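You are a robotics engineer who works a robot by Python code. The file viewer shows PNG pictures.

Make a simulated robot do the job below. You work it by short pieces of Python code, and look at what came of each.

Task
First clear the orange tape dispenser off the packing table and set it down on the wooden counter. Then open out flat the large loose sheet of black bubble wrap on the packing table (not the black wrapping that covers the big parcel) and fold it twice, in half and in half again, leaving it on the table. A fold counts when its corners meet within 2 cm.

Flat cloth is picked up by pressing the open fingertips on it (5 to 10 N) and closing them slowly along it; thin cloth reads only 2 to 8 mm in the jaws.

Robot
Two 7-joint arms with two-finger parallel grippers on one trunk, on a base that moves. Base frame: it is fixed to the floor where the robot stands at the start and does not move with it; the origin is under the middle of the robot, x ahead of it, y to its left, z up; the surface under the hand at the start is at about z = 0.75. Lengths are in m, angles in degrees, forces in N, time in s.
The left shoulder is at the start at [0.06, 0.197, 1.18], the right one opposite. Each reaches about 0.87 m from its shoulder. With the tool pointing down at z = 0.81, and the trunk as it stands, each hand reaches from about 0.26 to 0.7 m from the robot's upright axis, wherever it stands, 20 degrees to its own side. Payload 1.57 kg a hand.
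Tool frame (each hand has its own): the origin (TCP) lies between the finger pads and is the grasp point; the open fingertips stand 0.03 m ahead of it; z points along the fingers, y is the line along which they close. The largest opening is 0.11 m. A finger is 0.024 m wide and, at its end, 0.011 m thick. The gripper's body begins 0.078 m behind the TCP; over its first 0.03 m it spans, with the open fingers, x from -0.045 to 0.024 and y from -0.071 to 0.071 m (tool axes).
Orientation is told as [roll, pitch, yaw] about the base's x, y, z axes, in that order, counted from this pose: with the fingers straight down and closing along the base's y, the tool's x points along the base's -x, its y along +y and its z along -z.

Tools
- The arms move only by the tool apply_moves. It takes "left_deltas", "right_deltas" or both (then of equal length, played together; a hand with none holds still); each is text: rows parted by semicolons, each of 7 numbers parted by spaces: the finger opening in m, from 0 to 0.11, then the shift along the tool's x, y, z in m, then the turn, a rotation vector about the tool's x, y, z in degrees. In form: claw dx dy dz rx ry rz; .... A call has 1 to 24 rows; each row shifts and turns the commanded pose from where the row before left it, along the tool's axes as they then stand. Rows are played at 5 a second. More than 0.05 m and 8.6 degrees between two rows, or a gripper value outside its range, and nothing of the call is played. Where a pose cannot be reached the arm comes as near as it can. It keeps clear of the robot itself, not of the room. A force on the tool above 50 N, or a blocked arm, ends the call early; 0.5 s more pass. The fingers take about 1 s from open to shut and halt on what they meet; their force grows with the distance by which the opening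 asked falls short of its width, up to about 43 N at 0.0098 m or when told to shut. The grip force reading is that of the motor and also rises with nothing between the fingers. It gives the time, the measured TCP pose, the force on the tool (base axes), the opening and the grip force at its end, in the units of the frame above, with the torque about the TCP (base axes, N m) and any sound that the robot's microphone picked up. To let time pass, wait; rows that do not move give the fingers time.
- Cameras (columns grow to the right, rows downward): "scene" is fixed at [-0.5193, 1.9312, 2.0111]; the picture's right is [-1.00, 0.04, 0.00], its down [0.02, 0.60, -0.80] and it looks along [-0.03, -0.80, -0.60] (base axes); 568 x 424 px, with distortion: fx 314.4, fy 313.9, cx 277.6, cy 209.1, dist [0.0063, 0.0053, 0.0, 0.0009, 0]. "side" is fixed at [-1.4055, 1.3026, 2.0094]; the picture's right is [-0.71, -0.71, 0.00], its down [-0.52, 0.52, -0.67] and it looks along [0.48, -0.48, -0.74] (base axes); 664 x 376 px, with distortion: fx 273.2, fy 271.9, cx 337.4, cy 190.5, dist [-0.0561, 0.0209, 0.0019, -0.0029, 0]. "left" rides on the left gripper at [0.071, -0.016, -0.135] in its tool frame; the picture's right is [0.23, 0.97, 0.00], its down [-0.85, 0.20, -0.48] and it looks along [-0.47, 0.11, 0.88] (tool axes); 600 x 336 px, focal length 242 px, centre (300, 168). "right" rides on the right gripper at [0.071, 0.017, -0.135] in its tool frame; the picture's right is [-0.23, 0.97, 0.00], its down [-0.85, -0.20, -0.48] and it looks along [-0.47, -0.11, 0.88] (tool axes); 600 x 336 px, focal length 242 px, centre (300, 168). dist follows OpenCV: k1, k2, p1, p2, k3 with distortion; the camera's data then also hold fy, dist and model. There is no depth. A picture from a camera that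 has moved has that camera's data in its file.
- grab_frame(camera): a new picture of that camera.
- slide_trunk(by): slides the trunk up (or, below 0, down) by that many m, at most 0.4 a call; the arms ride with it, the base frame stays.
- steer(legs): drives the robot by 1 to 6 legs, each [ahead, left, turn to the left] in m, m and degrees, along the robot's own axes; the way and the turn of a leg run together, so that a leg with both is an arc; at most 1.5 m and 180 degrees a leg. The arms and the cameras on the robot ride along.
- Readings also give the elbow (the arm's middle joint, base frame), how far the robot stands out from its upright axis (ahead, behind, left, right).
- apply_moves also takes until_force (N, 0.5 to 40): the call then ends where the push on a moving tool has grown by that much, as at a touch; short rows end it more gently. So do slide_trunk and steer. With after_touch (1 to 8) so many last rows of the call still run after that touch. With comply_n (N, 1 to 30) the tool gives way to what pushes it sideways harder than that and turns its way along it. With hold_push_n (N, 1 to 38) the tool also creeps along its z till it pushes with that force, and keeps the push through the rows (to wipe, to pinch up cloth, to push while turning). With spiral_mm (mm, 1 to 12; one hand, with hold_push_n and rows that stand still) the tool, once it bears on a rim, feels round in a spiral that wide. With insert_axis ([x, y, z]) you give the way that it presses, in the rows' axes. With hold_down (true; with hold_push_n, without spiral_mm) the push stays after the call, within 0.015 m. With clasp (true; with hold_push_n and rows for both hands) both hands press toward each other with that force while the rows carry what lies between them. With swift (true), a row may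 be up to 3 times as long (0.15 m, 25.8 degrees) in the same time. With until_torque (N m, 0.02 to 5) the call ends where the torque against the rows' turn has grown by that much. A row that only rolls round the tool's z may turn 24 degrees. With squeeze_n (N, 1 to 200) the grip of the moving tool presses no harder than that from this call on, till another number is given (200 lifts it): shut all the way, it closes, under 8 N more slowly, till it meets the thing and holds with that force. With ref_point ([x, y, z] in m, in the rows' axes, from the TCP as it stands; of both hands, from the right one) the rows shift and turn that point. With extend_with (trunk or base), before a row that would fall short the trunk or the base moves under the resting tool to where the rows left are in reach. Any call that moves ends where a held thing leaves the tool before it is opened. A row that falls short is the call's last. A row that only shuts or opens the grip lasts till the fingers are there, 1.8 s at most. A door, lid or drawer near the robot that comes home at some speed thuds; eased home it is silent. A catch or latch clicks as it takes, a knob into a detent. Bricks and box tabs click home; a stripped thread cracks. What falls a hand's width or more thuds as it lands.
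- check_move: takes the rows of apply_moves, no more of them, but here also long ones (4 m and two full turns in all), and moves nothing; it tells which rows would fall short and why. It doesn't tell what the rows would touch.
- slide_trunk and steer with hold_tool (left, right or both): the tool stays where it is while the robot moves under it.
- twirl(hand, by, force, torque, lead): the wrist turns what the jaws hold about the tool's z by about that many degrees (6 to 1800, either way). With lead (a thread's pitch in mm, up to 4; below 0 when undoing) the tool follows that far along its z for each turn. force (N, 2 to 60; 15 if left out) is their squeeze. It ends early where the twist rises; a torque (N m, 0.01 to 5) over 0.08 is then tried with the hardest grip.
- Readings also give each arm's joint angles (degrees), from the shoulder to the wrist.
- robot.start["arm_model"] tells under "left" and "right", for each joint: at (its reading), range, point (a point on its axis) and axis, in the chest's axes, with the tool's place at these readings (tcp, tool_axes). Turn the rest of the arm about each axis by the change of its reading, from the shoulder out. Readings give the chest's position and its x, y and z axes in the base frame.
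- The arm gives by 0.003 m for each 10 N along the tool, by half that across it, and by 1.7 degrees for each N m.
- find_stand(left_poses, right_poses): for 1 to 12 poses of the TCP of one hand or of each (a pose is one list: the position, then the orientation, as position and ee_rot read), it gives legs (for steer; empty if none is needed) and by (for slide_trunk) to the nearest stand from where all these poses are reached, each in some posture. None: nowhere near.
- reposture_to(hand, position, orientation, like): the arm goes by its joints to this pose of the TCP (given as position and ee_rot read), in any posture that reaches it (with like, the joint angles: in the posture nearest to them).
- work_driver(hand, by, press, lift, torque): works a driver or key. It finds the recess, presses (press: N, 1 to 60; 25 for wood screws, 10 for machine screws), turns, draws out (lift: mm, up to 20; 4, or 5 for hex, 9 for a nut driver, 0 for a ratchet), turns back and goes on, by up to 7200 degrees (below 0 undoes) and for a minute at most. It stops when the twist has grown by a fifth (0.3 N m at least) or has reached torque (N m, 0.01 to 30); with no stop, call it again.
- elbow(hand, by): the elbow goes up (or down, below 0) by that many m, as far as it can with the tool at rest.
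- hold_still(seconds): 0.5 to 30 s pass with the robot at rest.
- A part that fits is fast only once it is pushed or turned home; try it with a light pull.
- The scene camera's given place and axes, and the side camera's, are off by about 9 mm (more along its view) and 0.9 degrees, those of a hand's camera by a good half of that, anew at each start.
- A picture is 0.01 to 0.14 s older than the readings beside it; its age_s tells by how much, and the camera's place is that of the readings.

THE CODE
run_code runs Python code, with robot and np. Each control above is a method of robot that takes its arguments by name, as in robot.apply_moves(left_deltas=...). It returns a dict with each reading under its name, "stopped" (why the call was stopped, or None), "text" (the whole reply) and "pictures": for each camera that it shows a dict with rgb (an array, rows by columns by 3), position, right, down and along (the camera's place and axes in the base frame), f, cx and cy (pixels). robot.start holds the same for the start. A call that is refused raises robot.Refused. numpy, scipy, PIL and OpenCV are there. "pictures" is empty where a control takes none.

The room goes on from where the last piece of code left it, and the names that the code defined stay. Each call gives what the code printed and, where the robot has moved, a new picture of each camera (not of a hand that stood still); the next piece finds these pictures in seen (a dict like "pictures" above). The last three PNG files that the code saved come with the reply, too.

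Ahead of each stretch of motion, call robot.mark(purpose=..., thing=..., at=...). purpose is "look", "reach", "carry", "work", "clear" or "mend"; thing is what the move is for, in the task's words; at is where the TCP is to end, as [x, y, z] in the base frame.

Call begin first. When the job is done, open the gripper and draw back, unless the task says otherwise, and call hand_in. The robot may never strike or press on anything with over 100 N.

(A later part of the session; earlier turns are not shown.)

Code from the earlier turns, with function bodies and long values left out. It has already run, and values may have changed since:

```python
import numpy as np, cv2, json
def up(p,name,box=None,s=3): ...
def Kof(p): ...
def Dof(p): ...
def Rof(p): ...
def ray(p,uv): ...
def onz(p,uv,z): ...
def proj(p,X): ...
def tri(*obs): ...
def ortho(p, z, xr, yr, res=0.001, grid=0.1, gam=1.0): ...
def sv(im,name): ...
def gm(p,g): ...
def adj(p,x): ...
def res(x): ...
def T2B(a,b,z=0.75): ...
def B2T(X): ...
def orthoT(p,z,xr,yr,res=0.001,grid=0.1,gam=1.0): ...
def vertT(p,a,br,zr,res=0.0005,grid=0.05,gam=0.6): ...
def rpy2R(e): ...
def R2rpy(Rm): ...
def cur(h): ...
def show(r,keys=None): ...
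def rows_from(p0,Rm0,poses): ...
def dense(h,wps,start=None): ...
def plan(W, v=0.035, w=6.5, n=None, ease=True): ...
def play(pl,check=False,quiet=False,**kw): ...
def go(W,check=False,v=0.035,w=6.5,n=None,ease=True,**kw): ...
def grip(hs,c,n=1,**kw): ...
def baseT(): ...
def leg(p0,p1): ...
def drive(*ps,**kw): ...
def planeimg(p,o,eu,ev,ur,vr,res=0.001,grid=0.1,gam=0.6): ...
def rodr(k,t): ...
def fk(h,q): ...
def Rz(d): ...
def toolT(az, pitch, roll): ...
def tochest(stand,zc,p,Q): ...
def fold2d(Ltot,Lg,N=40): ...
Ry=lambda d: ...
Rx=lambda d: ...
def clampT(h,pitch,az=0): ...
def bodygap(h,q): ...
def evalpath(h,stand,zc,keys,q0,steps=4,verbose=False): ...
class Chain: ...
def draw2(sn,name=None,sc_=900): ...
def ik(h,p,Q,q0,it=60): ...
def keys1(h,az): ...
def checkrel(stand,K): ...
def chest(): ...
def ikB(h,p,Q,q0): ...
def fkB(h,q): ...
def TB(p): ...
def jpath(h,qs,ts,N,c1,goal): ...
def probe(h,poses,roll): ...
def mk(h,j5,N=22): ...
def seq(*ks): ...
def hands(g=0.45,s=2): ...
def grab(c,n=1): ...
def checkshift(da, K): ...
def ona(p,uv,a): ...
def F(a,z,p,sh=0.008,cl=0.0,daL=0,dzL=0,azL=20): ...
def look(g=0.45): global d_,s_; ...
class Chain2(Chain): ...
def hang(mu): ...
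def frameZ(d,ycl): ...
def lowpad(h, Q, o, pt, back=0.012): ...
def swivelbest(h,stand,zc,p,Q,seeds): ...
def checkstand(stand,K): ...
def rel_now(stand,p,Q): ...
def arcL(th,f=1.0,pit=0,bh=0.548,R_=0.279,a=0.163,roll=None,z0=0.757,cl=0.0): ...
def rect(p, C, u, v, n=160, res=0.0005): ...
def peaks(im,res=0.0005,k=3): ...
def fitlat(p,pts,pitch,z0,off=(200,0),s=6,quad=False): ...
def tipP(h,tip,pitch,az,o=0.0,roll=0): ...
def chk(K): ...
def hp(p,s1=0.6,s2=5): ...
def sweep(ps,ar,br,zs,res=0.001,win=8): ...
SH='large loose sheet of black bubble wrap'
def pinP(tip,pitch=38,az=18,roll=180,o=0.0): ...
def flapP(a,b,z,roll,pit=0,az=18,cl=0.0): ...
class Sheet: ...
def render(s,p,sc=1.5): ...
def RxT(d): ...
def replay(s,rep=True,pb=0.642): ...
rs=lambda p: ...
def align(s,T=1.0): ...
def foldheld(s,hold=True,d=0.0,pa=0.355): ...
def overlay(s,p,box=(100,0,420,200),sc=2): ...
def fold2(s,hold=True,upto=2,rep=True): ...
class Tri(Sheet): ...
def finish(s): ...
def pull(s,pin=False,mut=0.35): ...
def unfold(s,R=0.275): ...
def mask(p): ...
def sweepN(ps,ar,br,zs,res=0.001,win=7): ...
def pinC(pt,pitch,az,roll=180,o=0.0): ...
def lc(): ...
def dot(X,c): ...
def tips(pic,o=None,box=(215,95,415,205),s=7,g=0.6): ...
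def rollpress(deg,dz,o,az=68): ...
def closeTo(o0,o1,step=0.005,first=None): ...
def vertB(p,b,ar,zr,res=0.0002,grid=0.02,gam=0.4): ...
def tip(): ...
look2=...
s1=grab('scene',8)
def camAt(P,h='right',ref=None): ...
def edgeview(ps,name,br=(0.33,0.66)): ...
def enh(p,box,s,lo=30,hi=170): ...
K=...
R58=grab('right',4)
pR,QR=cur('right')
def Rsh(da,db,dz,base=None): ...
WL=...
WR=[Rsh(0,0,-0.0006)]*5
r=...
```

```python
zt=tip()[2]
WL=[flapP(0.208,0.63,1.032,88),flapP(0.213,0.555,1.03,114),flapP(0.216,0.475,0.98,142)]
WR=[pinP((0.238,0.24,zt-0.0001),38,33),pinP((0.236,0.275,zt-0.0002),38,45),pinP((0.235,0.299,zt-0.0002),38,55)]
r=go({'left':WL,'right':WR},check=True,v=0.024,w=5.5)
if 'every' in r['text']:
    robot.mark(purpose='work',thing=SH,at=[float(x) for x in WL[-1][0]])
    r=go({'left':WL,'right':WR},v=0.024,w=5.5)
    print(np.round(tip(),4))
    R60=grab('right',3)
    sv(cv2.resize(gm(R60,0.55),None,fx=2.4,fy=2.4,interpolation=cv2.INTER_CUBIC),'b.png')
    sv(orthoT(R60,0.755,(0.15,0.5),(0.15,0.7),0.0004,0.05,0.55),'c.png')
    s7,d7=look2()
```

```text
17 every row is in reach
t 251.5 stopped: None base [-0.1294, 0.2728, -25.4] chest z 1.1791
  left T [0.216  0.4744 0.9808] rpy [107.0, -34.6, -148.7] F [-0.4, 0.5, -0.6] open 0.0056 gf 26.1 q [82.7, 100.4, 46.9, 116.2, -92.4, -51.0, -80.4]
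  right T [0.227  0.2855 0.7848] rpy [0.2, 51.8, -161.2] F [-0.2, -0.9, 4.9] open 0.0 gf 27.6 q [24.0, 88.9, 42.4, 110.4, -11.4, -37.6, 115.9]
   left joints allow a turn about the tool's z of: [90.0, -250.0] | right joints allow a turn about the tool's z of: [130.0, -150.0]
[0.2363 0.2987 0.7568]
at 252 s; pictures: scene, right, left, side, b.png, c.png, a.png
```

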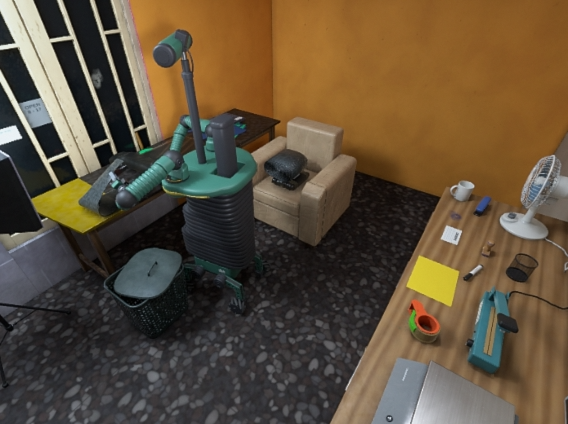

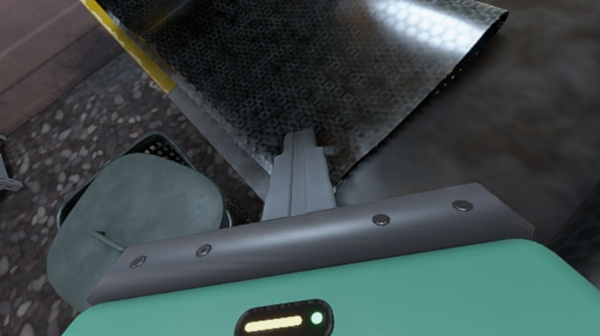

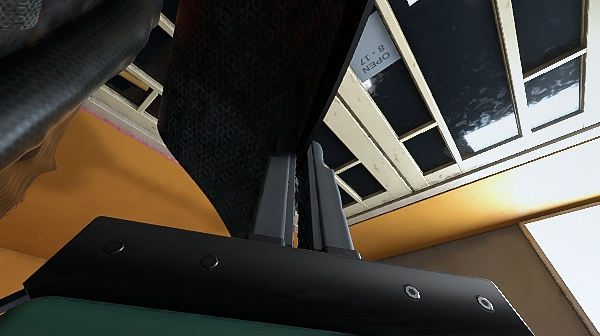

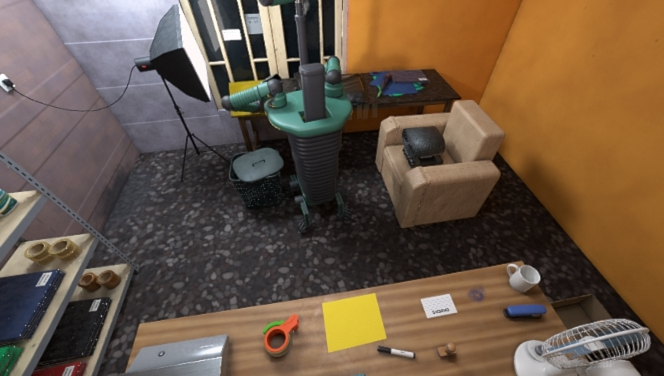

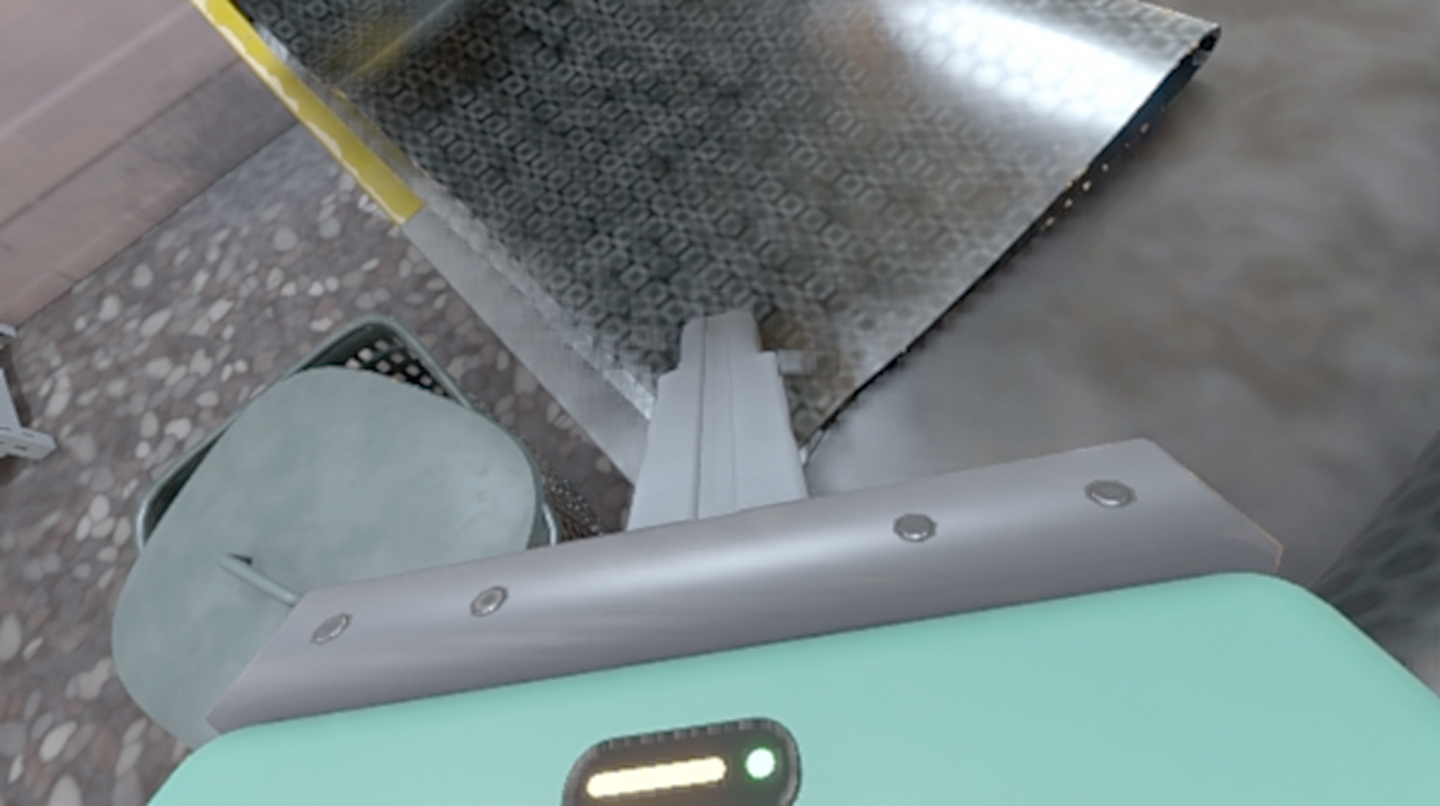

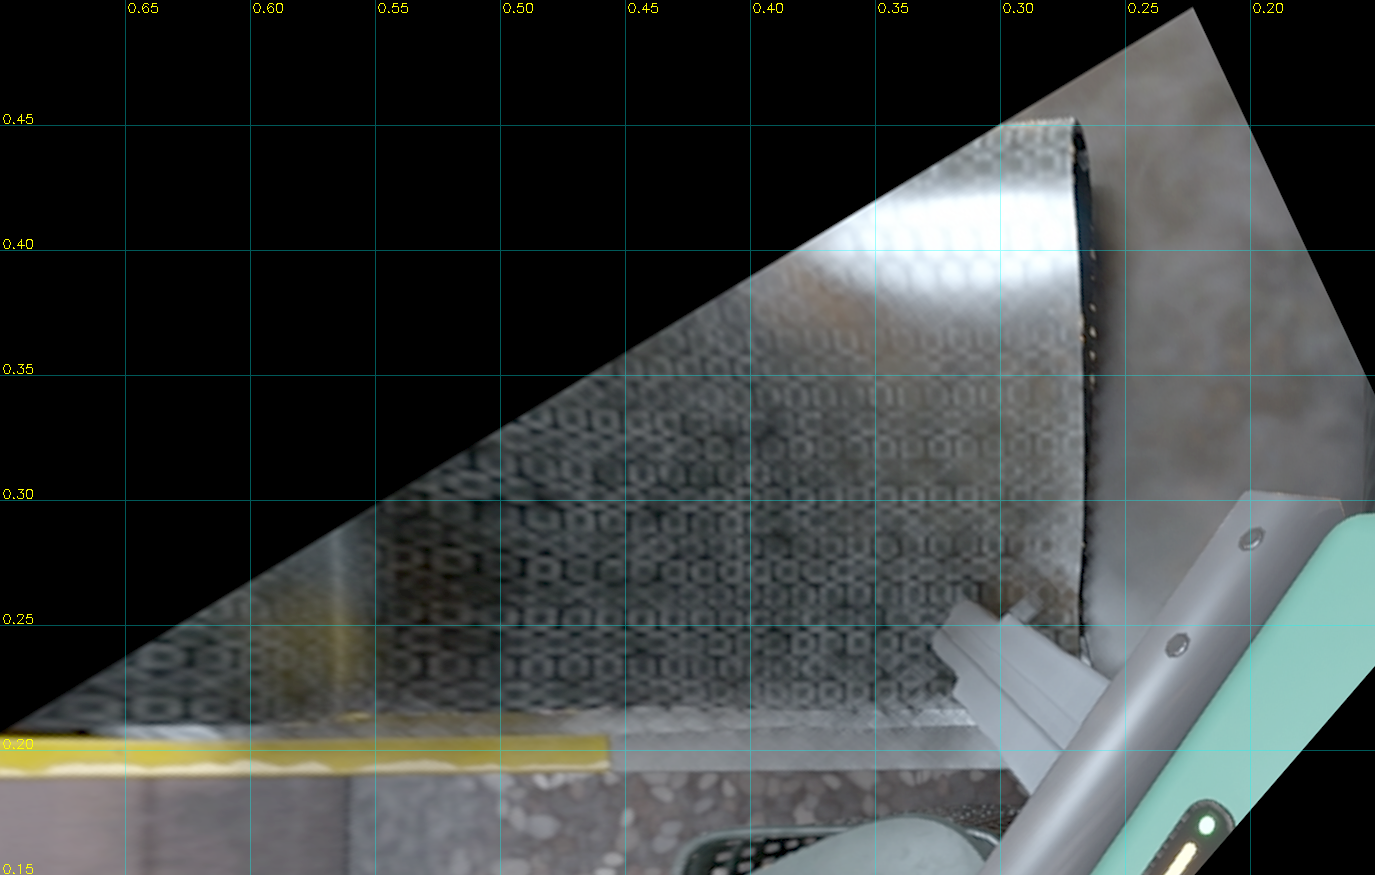

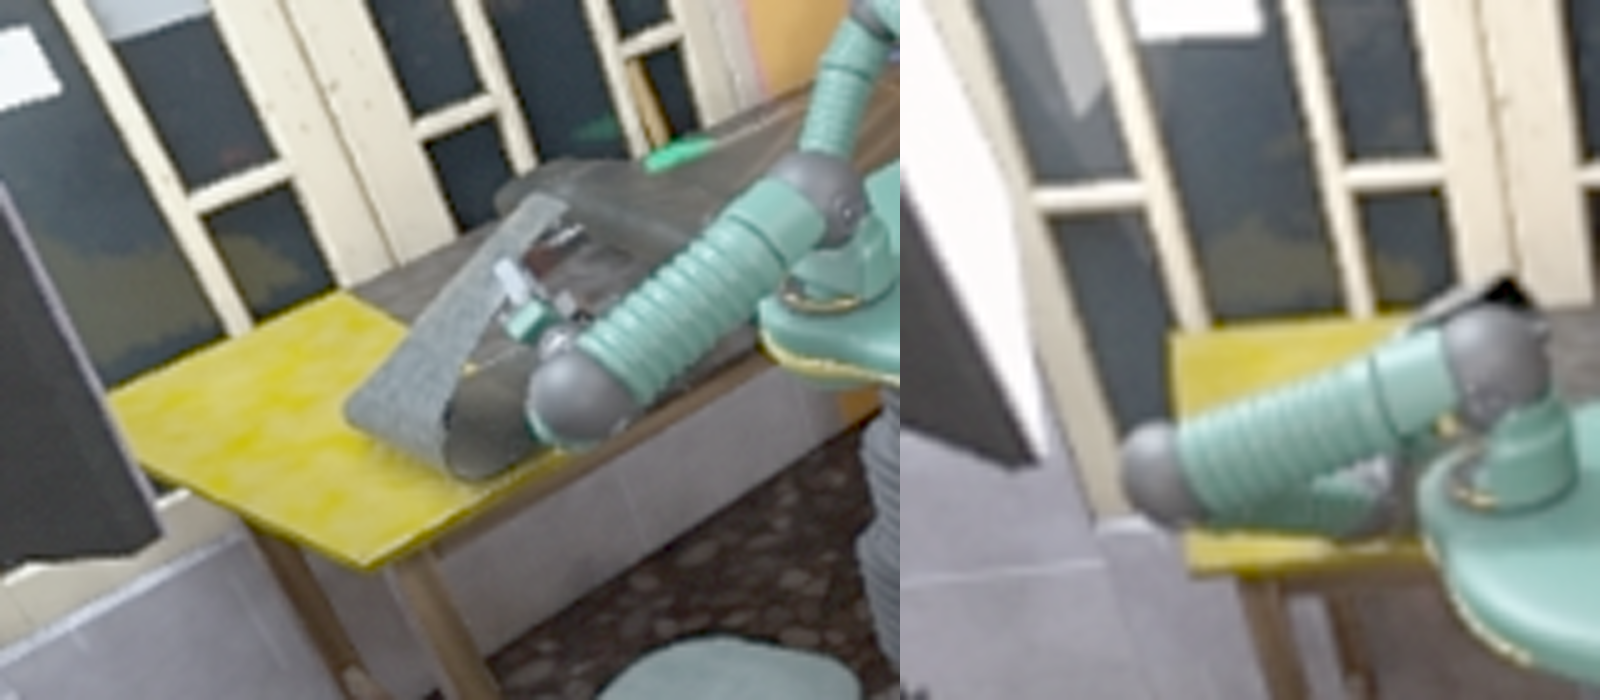

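```python
WL=[flapP(0.215,0.412,0.905,155,4),flapP(0.213,0.383,0.825,163,9)]
r=go({'left':WL},check=True,v=0.028,w=5.5)
if 'every' in r['text']:
    robot.mark(purpose='work',thing=SH,at=[float(x) for x in WL[-1][0]])
    r=go({'left':WL},v=0.028,w=5.5)
    print(np.round(tip(),4))
    R61=grab('right',4); L61=grab('left',4)
    sv(cv2.resize(gm(R61,0.55),None,fx=2.4,fy=2.4,interpolation=cv2.INTER_CUBIC),'b.png')
    sv(cv2.resize(gm(L61,0.45),None,fx=2.4,fy=2.4,interpolation=cv2.INTER_CUBIC),'c.png')
    s8,d8=look2()
```

```text
9 every row is in reach
t 254.3 stopped: None base [-0.1294, 0.2728, -25.4] chest z 1.178
  left T [0.2135 0.3836 0.8247] rpy [90.3, -17.6, -142.3] F [-0.2, 0.1, -0.2] open 0.0057 gf 26.0 q [73.4, 114.8, 38.1, 105.8, -88.3, -47.1, -110.5]
  right T [0.227  0.2855 0.7849] rpy [0.0, 51.9, -161.2] F [-0.3, -0.2, 4.1] open 0.0 gf 27.0 q [24.0, 88.7, 42.4, 110.7, -11.2, -37.6, 115.9]
   left joints allow a turn about the tool's z of: [60.0, -280.0]
[0.2362 0.2988 0.7569]
at 254 s; pictures: scene, left, side, b.png, c.png, a.png
```

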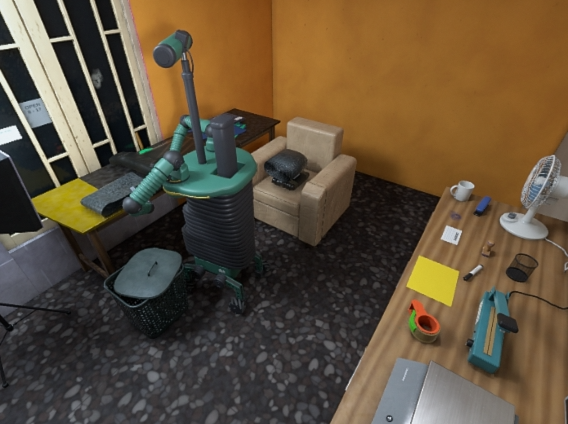

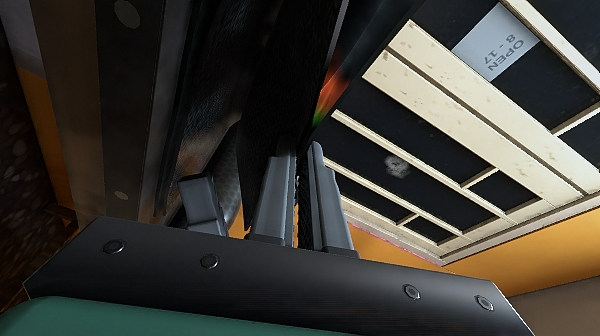

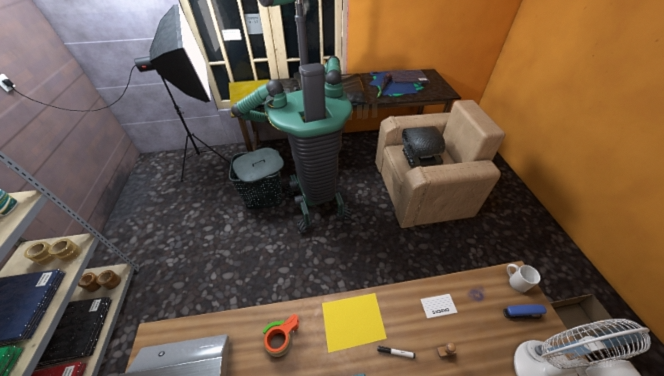

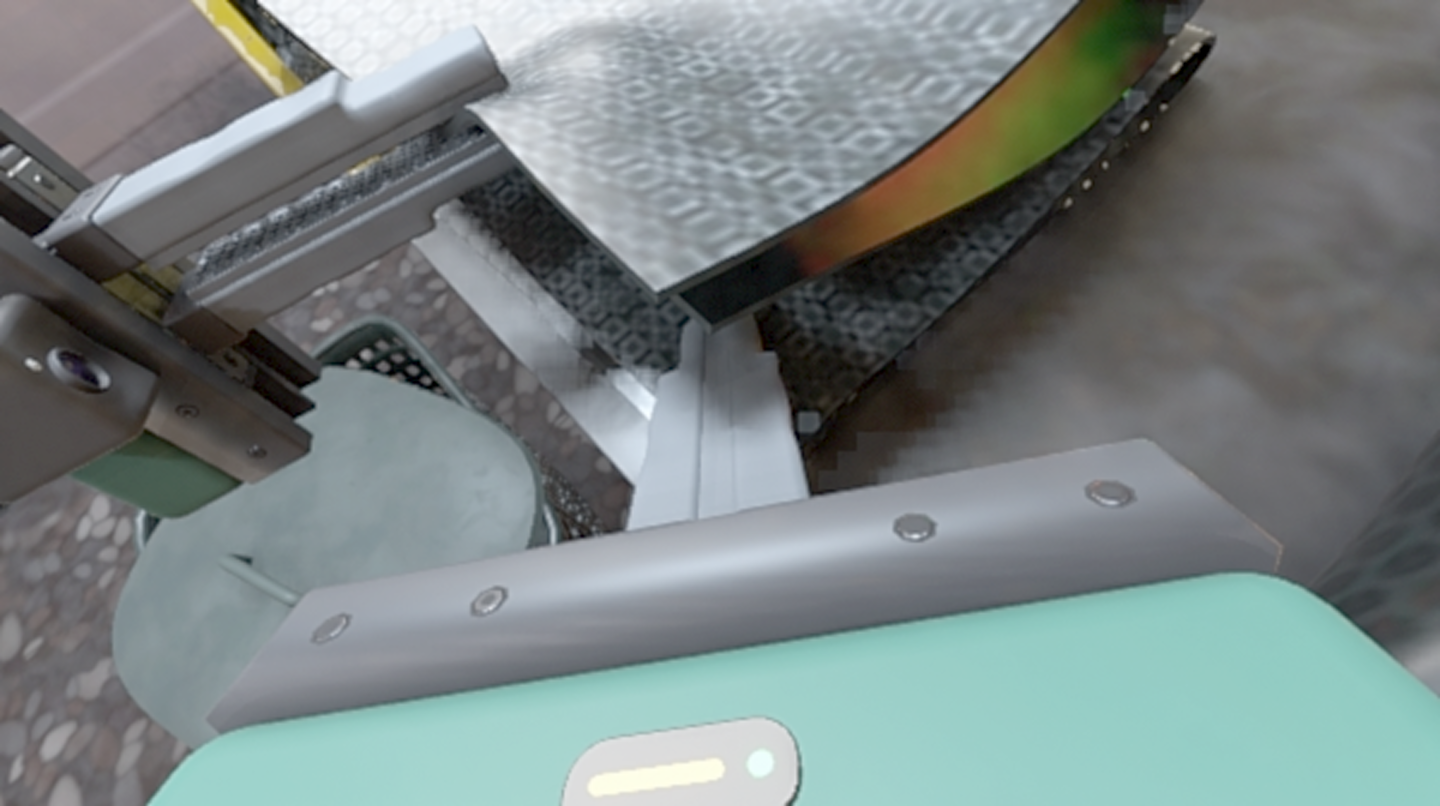

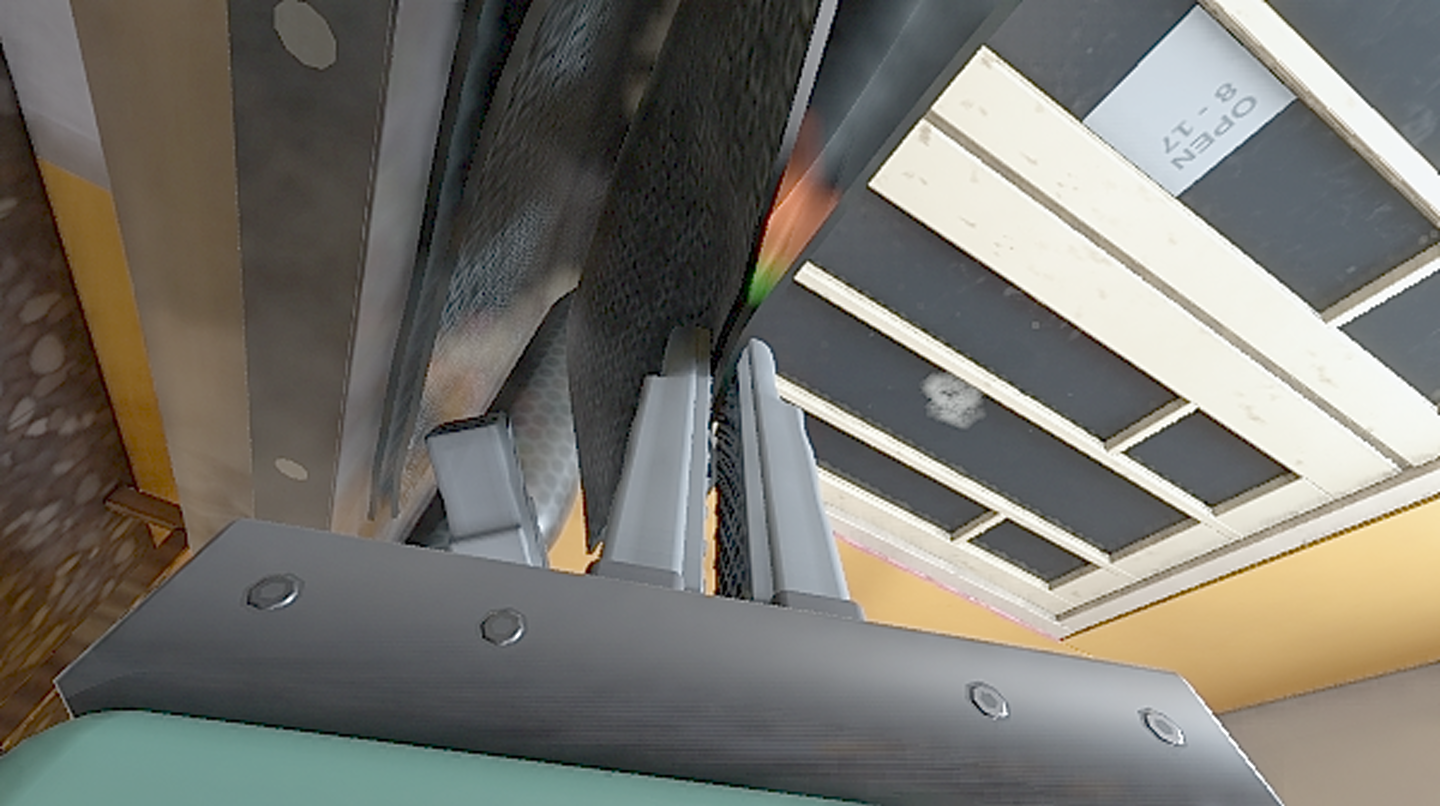

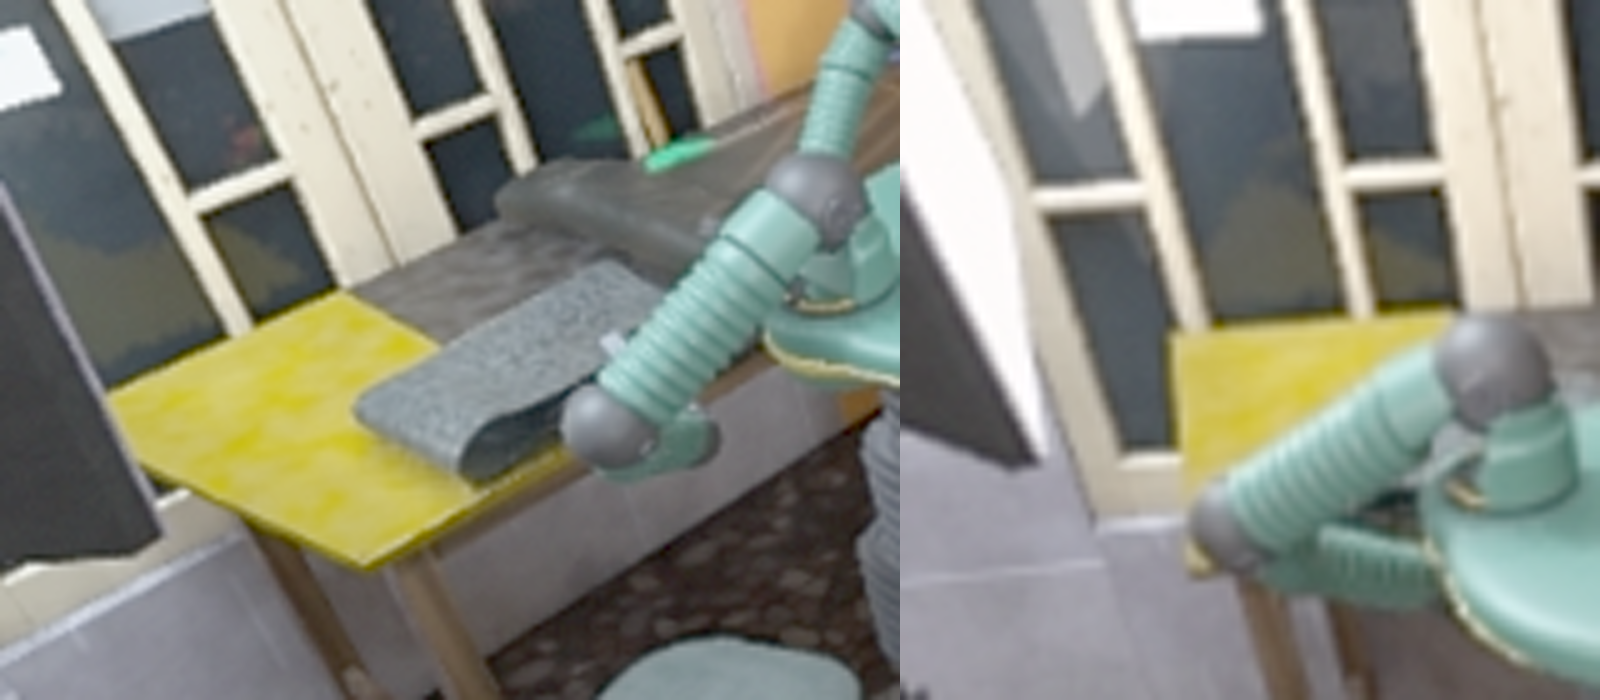

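```python
off=np.array([2.8,-3])
up(gm(R61,0.5),'a.png',(170,0,370,200),7)
up(gm(L61,0.4),'b.png',(140,120,340,260),7)
X,e=tri((R61,np.array((295.8,135.4))-off),(L61,(245.8,229.2))); print('L3 corner',np.round(B2T(X),4),np.round(e,4))
X,e=tri((R61,np.array((295.8,135.4))),(L61,(245.8,229.2))); print('L3 corner raw',np.round(B2T(X),4),np.round(e,4))
pL,QL=cur('left'); pR,QR=cur('right')
for y in (0.0028,-0.0028,0.0138,-0.0138):
    for x in (-0.012,0.012):
        X=pL+QL@np.array([x,y,0.03]); print('left tip',x,y,np.round(B2T(X),4),np.round(proj(R61,X)[0],1))
for y in (0.0105,-0.0105):
    for x in (-0.012,0.012):
        X=pR+QR@np.array([x,y,0.03]); print('right tip',x,y,np.round(B2T(X),4),np.round(proj(L61,X)[0],1))
for z in (0.81,0.82,0.83,0.84,0.85):
    print(z,np.round(B2T(onz(R61,np.array((274.2,121.7))-off,z)),4),np.round(B2T(onz(R61,np.array((295.8,135.4))-off,z)),4))
print(np.round(B2T(R61['position']),3))
```

```text
L3 corner [0.2236 0.2761 0.8273] [0.004 0.004]
L3 corner raw [0.2247 0.2753 0.8279] [0.0047 0.0047]
left tip -0.012 0.0028 [0.2394 0.3653 0.8311] [212.2  38.2]
left tip 0.012 0.0028 [0.2457 0.3873 0.8239] [207.6  28.2]
left tip -0.012 -0.0028 [0.239  0.3637 0.8258] [217.5  47.2]
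left tip 0.012 -0.0028 [0.2453 0.3857 0.8186] [212.4  36.5]
left tip -0.012 0.0138 [0.2403 0.3685 0.8416] [201.   18.9]
left tip 0.012 0.0138 [0.2466 0.3905 0.8344] [197.2  10.4]
left tip -0.012 -0.0138 [0.2382 0.3604 0.8153] [227.   63.5]
left tip 0.012 -0.0138 [0.2444 0.3824 0.8081] [221.3  51.8]
right tip -0.012 0.0105 [0.2448 0.2928 0.7569] [191.7 168.6]
right tip 0.012 0.0105 [0.2533 0.305  0.7758] [218.7 163.7]
right tip -0.012 -0.0105 [0.2276 0.3048 0.7569] [185.1 174.1]
right tip 0.012 -0.0105 [0.236  0.3169 0.7758] [214.9 168.6]
0.81 [0.2286 0.3053 0.81  ] [0.2309 0.2891 0.81  ]
0.82 [0.2264 0.2982 0.82  ] [0.2286 0.2833 0.82  ]
0.83 [0.2243 0.2911 0.83  ] [0.2262 0.2776 0.83  ]
0.84 [0.2221 0.284  0.84  ] [0.2238 0.2719 0.84  ]
0.85 [0.2199 0.2768 0.85  ] [0.2215 0.2662 0.85  ]
[0.204 0.224 0.924]
at 254 s; pictures: a.png, b.png
```

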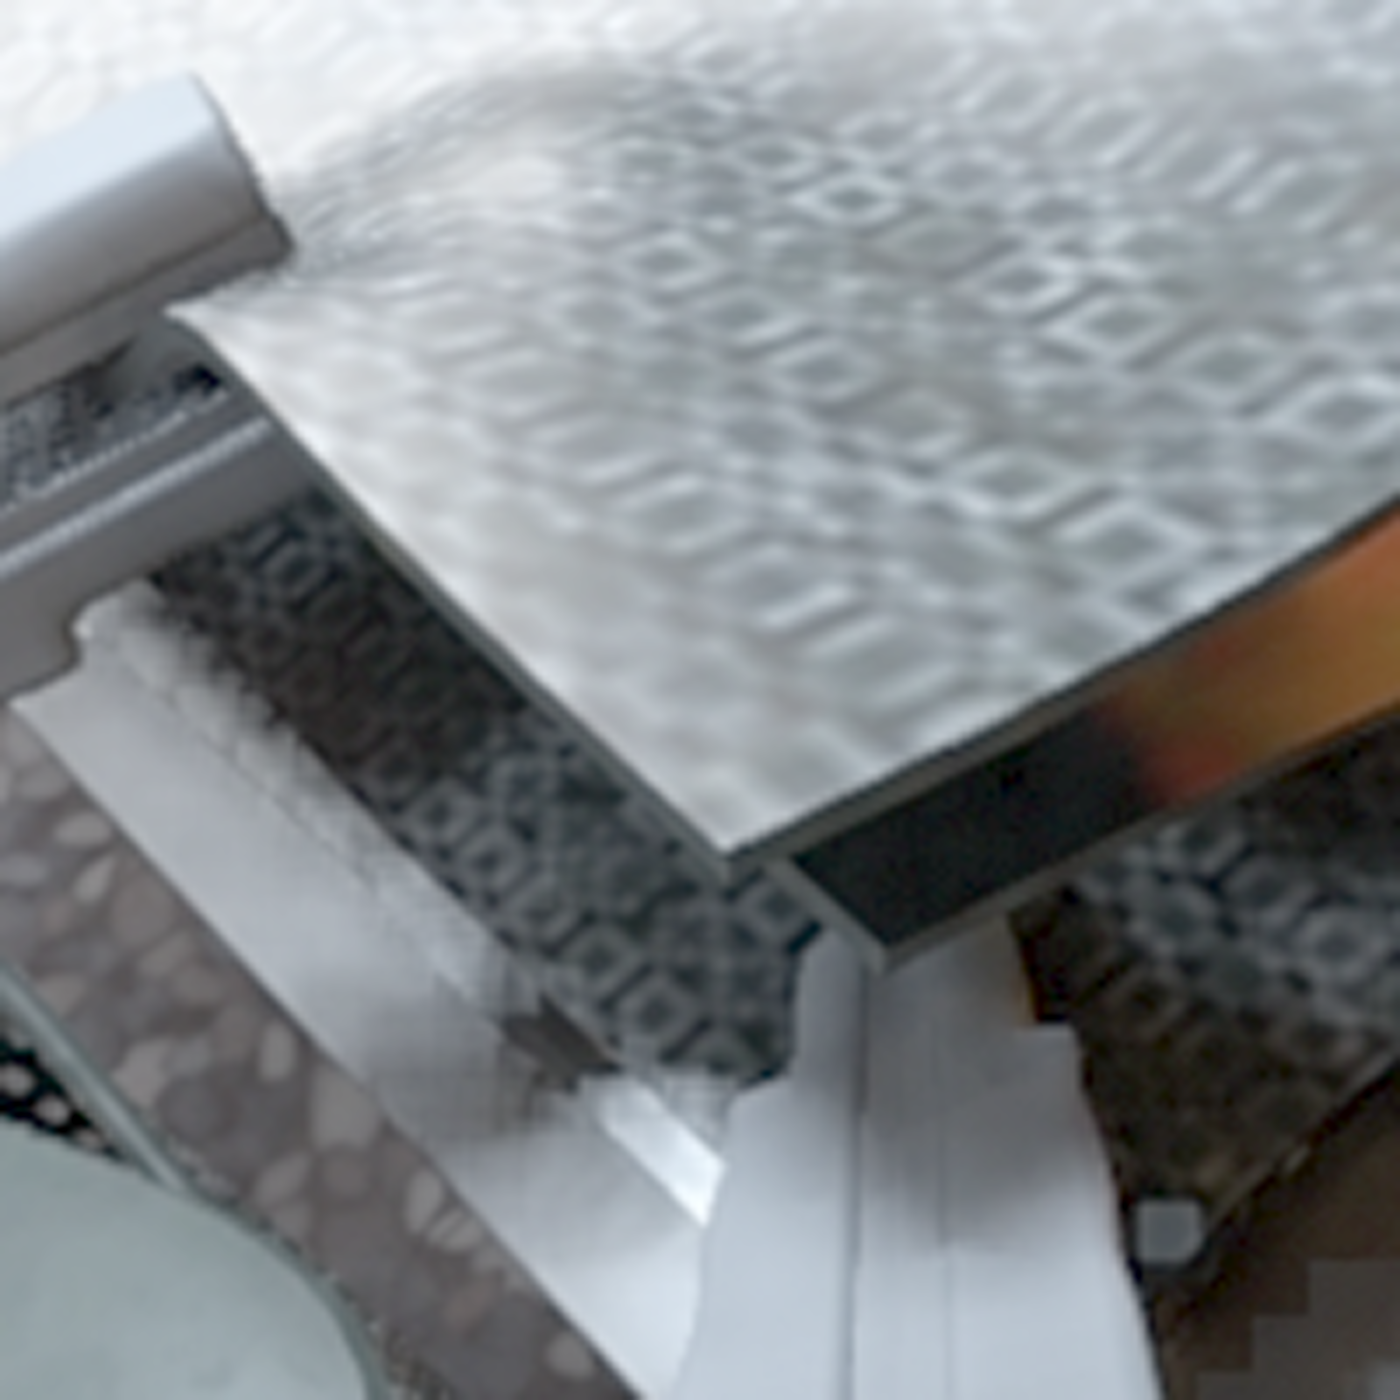

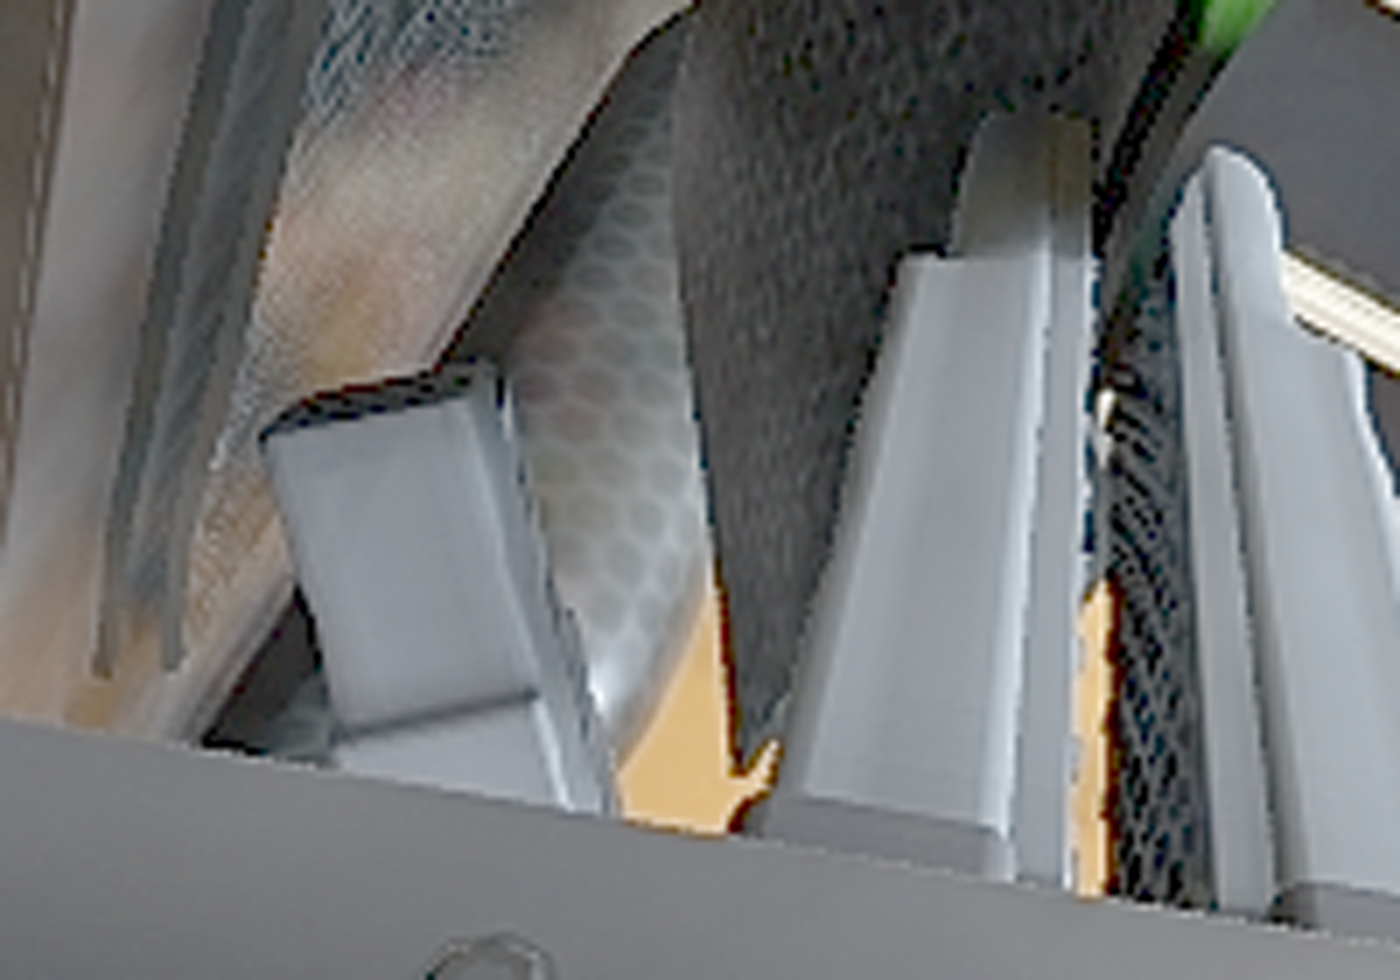

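```python
offL=np.array([-7.7,8.2]); offR=np.array([1.2,-2.7])
X3,e=tri((R61,np.array((296.2,136.5))-offR),(L61,np.array((245.5,230))-offL)); print('L3 corner',np.round(B2T(X3),4),np.round(e,4))
for z in (0.835,0.84,0.845,0.85):
    X4=onz(R61,np.array((273.8,123.3))-offR,z); print(z,np.round(B2T(X4),4),'from TCP',np.round(np.linalg.norm(X4-pL),4),'L3 from TCP',np.round(np.linalg.norm(X3-pL),4))
# L4 edge where it leaves the clamp
def onplane(p,uv,X0,n):
    o,d=ray(p,uv); return o+d*((X0-o)@n)/(d@n)
E=onplane(R61,np.array((194,44.5))-np.array([-0.3,-2.5]),pL+QL@np.array([0,0.0028,0]),QL[:,1]); print('L4 edge',np.round(B2T(E),4),np.round(QL.T@(E-pL),4))
# lower corners
for nm,uv,z in (('L1 front',(270.5,174.5),0.7535),('L2 front',(273,166),0.757),('L1 front2',(200,107),0.7535),('L2 right',(355,162),0.757)):
    print(nm,np.round(B2T(onz(R61,np.array(uv)-offR,z)),4))
sv(orthoT(R60,0.755,(0.19,0.29),(0.24,0.46),0.00016,0.01,0.5),'c.png')
```

```text
L3 corner [0.2276 0.2782 0.8285] [0.0009 0.0009]
0.835 [0.2231 0.2866 0.835 ] from TCP 0.0981 L3 from TCP 0.1064
0.84 [0.222  0.2831 0.84  ] from TCP 0.1021 L3 from TCP 0.1064
0.845 [0.221  0.2795 0.845 ] from TCP 0.1063 L3 from TCP 0.1064
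0.85 [0.2199 0.276  0.85  ] from TCP 0.1107 L3 from TCP 0.1064
L4 edge [0.2282 0.3698 0.8307] [-0.0106  0.0028  0.018 ]
L1 front [0.2083 0.31   0.7535]
L2 front [0.2142 0.3122 0.757 ]
L1 front2 [0.2048 0.4136 0.7535]
L2 right [0.2588 0.2685 0.757 ]
at 254 s; pictures: c.png
```

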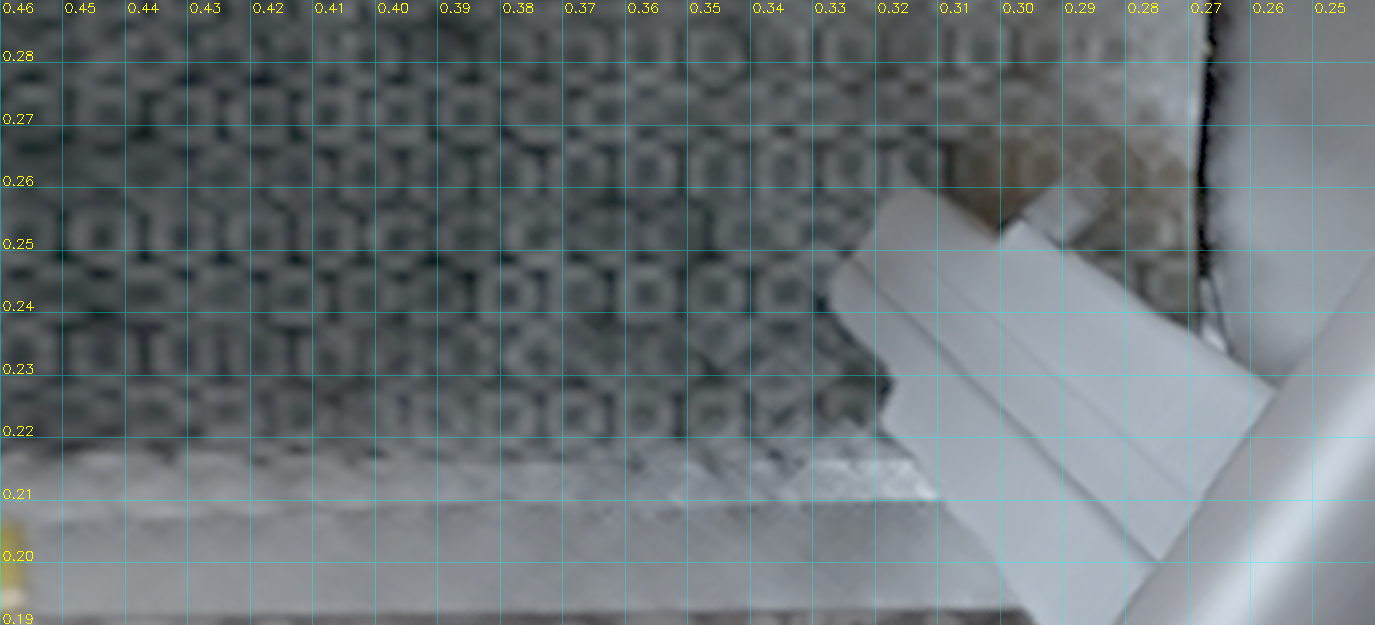

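```python
eR=np.array([(710,330),(770,299),(865,258),(960,208),(1050,160),(1110,110),(1160,50),(1200,5)])/2.4
eL=np.array([(735,775),(722,650),(708,520),(690,380),(675,250),(672,150),(685,50)])/7+[140,120]
eL=np.vstack([eL,np.array([(585,250),(600,200),(622,140),(650,70),(678,5)])/2.4])
from scipy.interpolate import interp1d
tL=np.linspace(0,1,len(eL)); fL=interp1d(tL,eL,axis=0)(np.linspace(0,1,300))
for uv in eR:
    best=min(((tri((R61,uv-offR),(L61,v-offL))) for v in fL),key=lambda t:t[1][0])
    print(np.round(uv),np.round(B2T(best[0]),3),np.round(best[1][0],4), [np.round(B2T(onz(R61,uv-offR,z))[:2],3).tolist() for z in (0.78,0.80,0.82)])
```

```text
[296. 138.] [0.227 0.278 0.828] 0.0008 [[0.238, 0.304], [0.233, 0.293], [0.228, 0.282]]
[321. 125.] [0.24  0.275 0.825] 0.0001 [[0.257, 0.298], [0.249, 0.288], [0.242, 0.278]]
[360. 108.] [0.263 0.271 0.818] 0.0001 [[0.284, 0.287], [0.273, 0.278], [0.262, 0.27]]
[400.  87.] [0.296 0.269 0.804] 0.0001 [[0.314, 0.278], [0.299, 0.271], [0.283, 0.263]]
[438.  67.] [0.334 0.267 0.789] 0.0 [[0.343, 0.269], [0.323, 0.263], [0.304, 0.257]]
[462.  46.] [0.371 0.268 0.777] 0.0 [[0.368, 0.268], [0.345, 0.262], [0.322, 0.255]]
[483.  21.] [0.41  0.274 0.769] 0.0001 [[0.396, 0.27], [0.369, 0.264], [0.343, 0.257]]
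[500.   2.] [0.442 0.277 0.764] 0.0001 [[0.418, 0.271], [0.389, 0.265], [0.359, 0.258]]
at 254 s; pictures: none, as the robot has not moved
```

```python
WL=[flapP(0.205,0.374,0.803,164,12),flapP(0.2015,0.371,0.785,166,14)]
K=[flapP(0.2015,0.371,z,166,14) for z in (0.781,0.778,0.7755,0.773)]
t=chk({'left':WL+K}); print(t)
if 'every' in t:
    robot.mark(purpose='work',thing=SH,at=[float(x) for x in K[-2][0]])
    r=go({'left':WL},v=0.012,w=3,ease=False)
    R62=grab('right',4); L62=grab('left',4)
    sv(cv2.resize(gm(R62,0.55),None,fx=2.4,fy=2.4,interpolation=cv2.INTER_CUBIC),'b.png')
    sv(cv2.resize(gm(L62,0.45),None,fx=2.4,fy=2.4,interpolation=cv2.INTER_CUBIC),'c.png')
    s8,d8=look2()
```

```text
every row is in reach
t 255.6 stopped: None base [-0.1294, 0.2728, -25.4] chest z 1.178
  left T [0.2002 0.3715 0.7851] rpy [84.4, -16.1, -141.6] F [0.4, 0.2, 0.0] open 0.0057 gf 25.7 q [71.9, 116.1, 35.4, 104.1, -85.0, -45.3, -114.5]
  right T [0.227  0.2855 0.7848] rpy [0.0, 51.8, -161.3] F [-0.4, -0.2, 4.1] open 0.0 gf 26.7 q [24.0, 88.7, 42.4, 110.7, -11.2, -37.6, 115.9]
   left joints allow a turn about the tool's z of: [60.0, -280.0]
at 256 s; pictures: scene, left, side, b.png, c.png, a.png
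```

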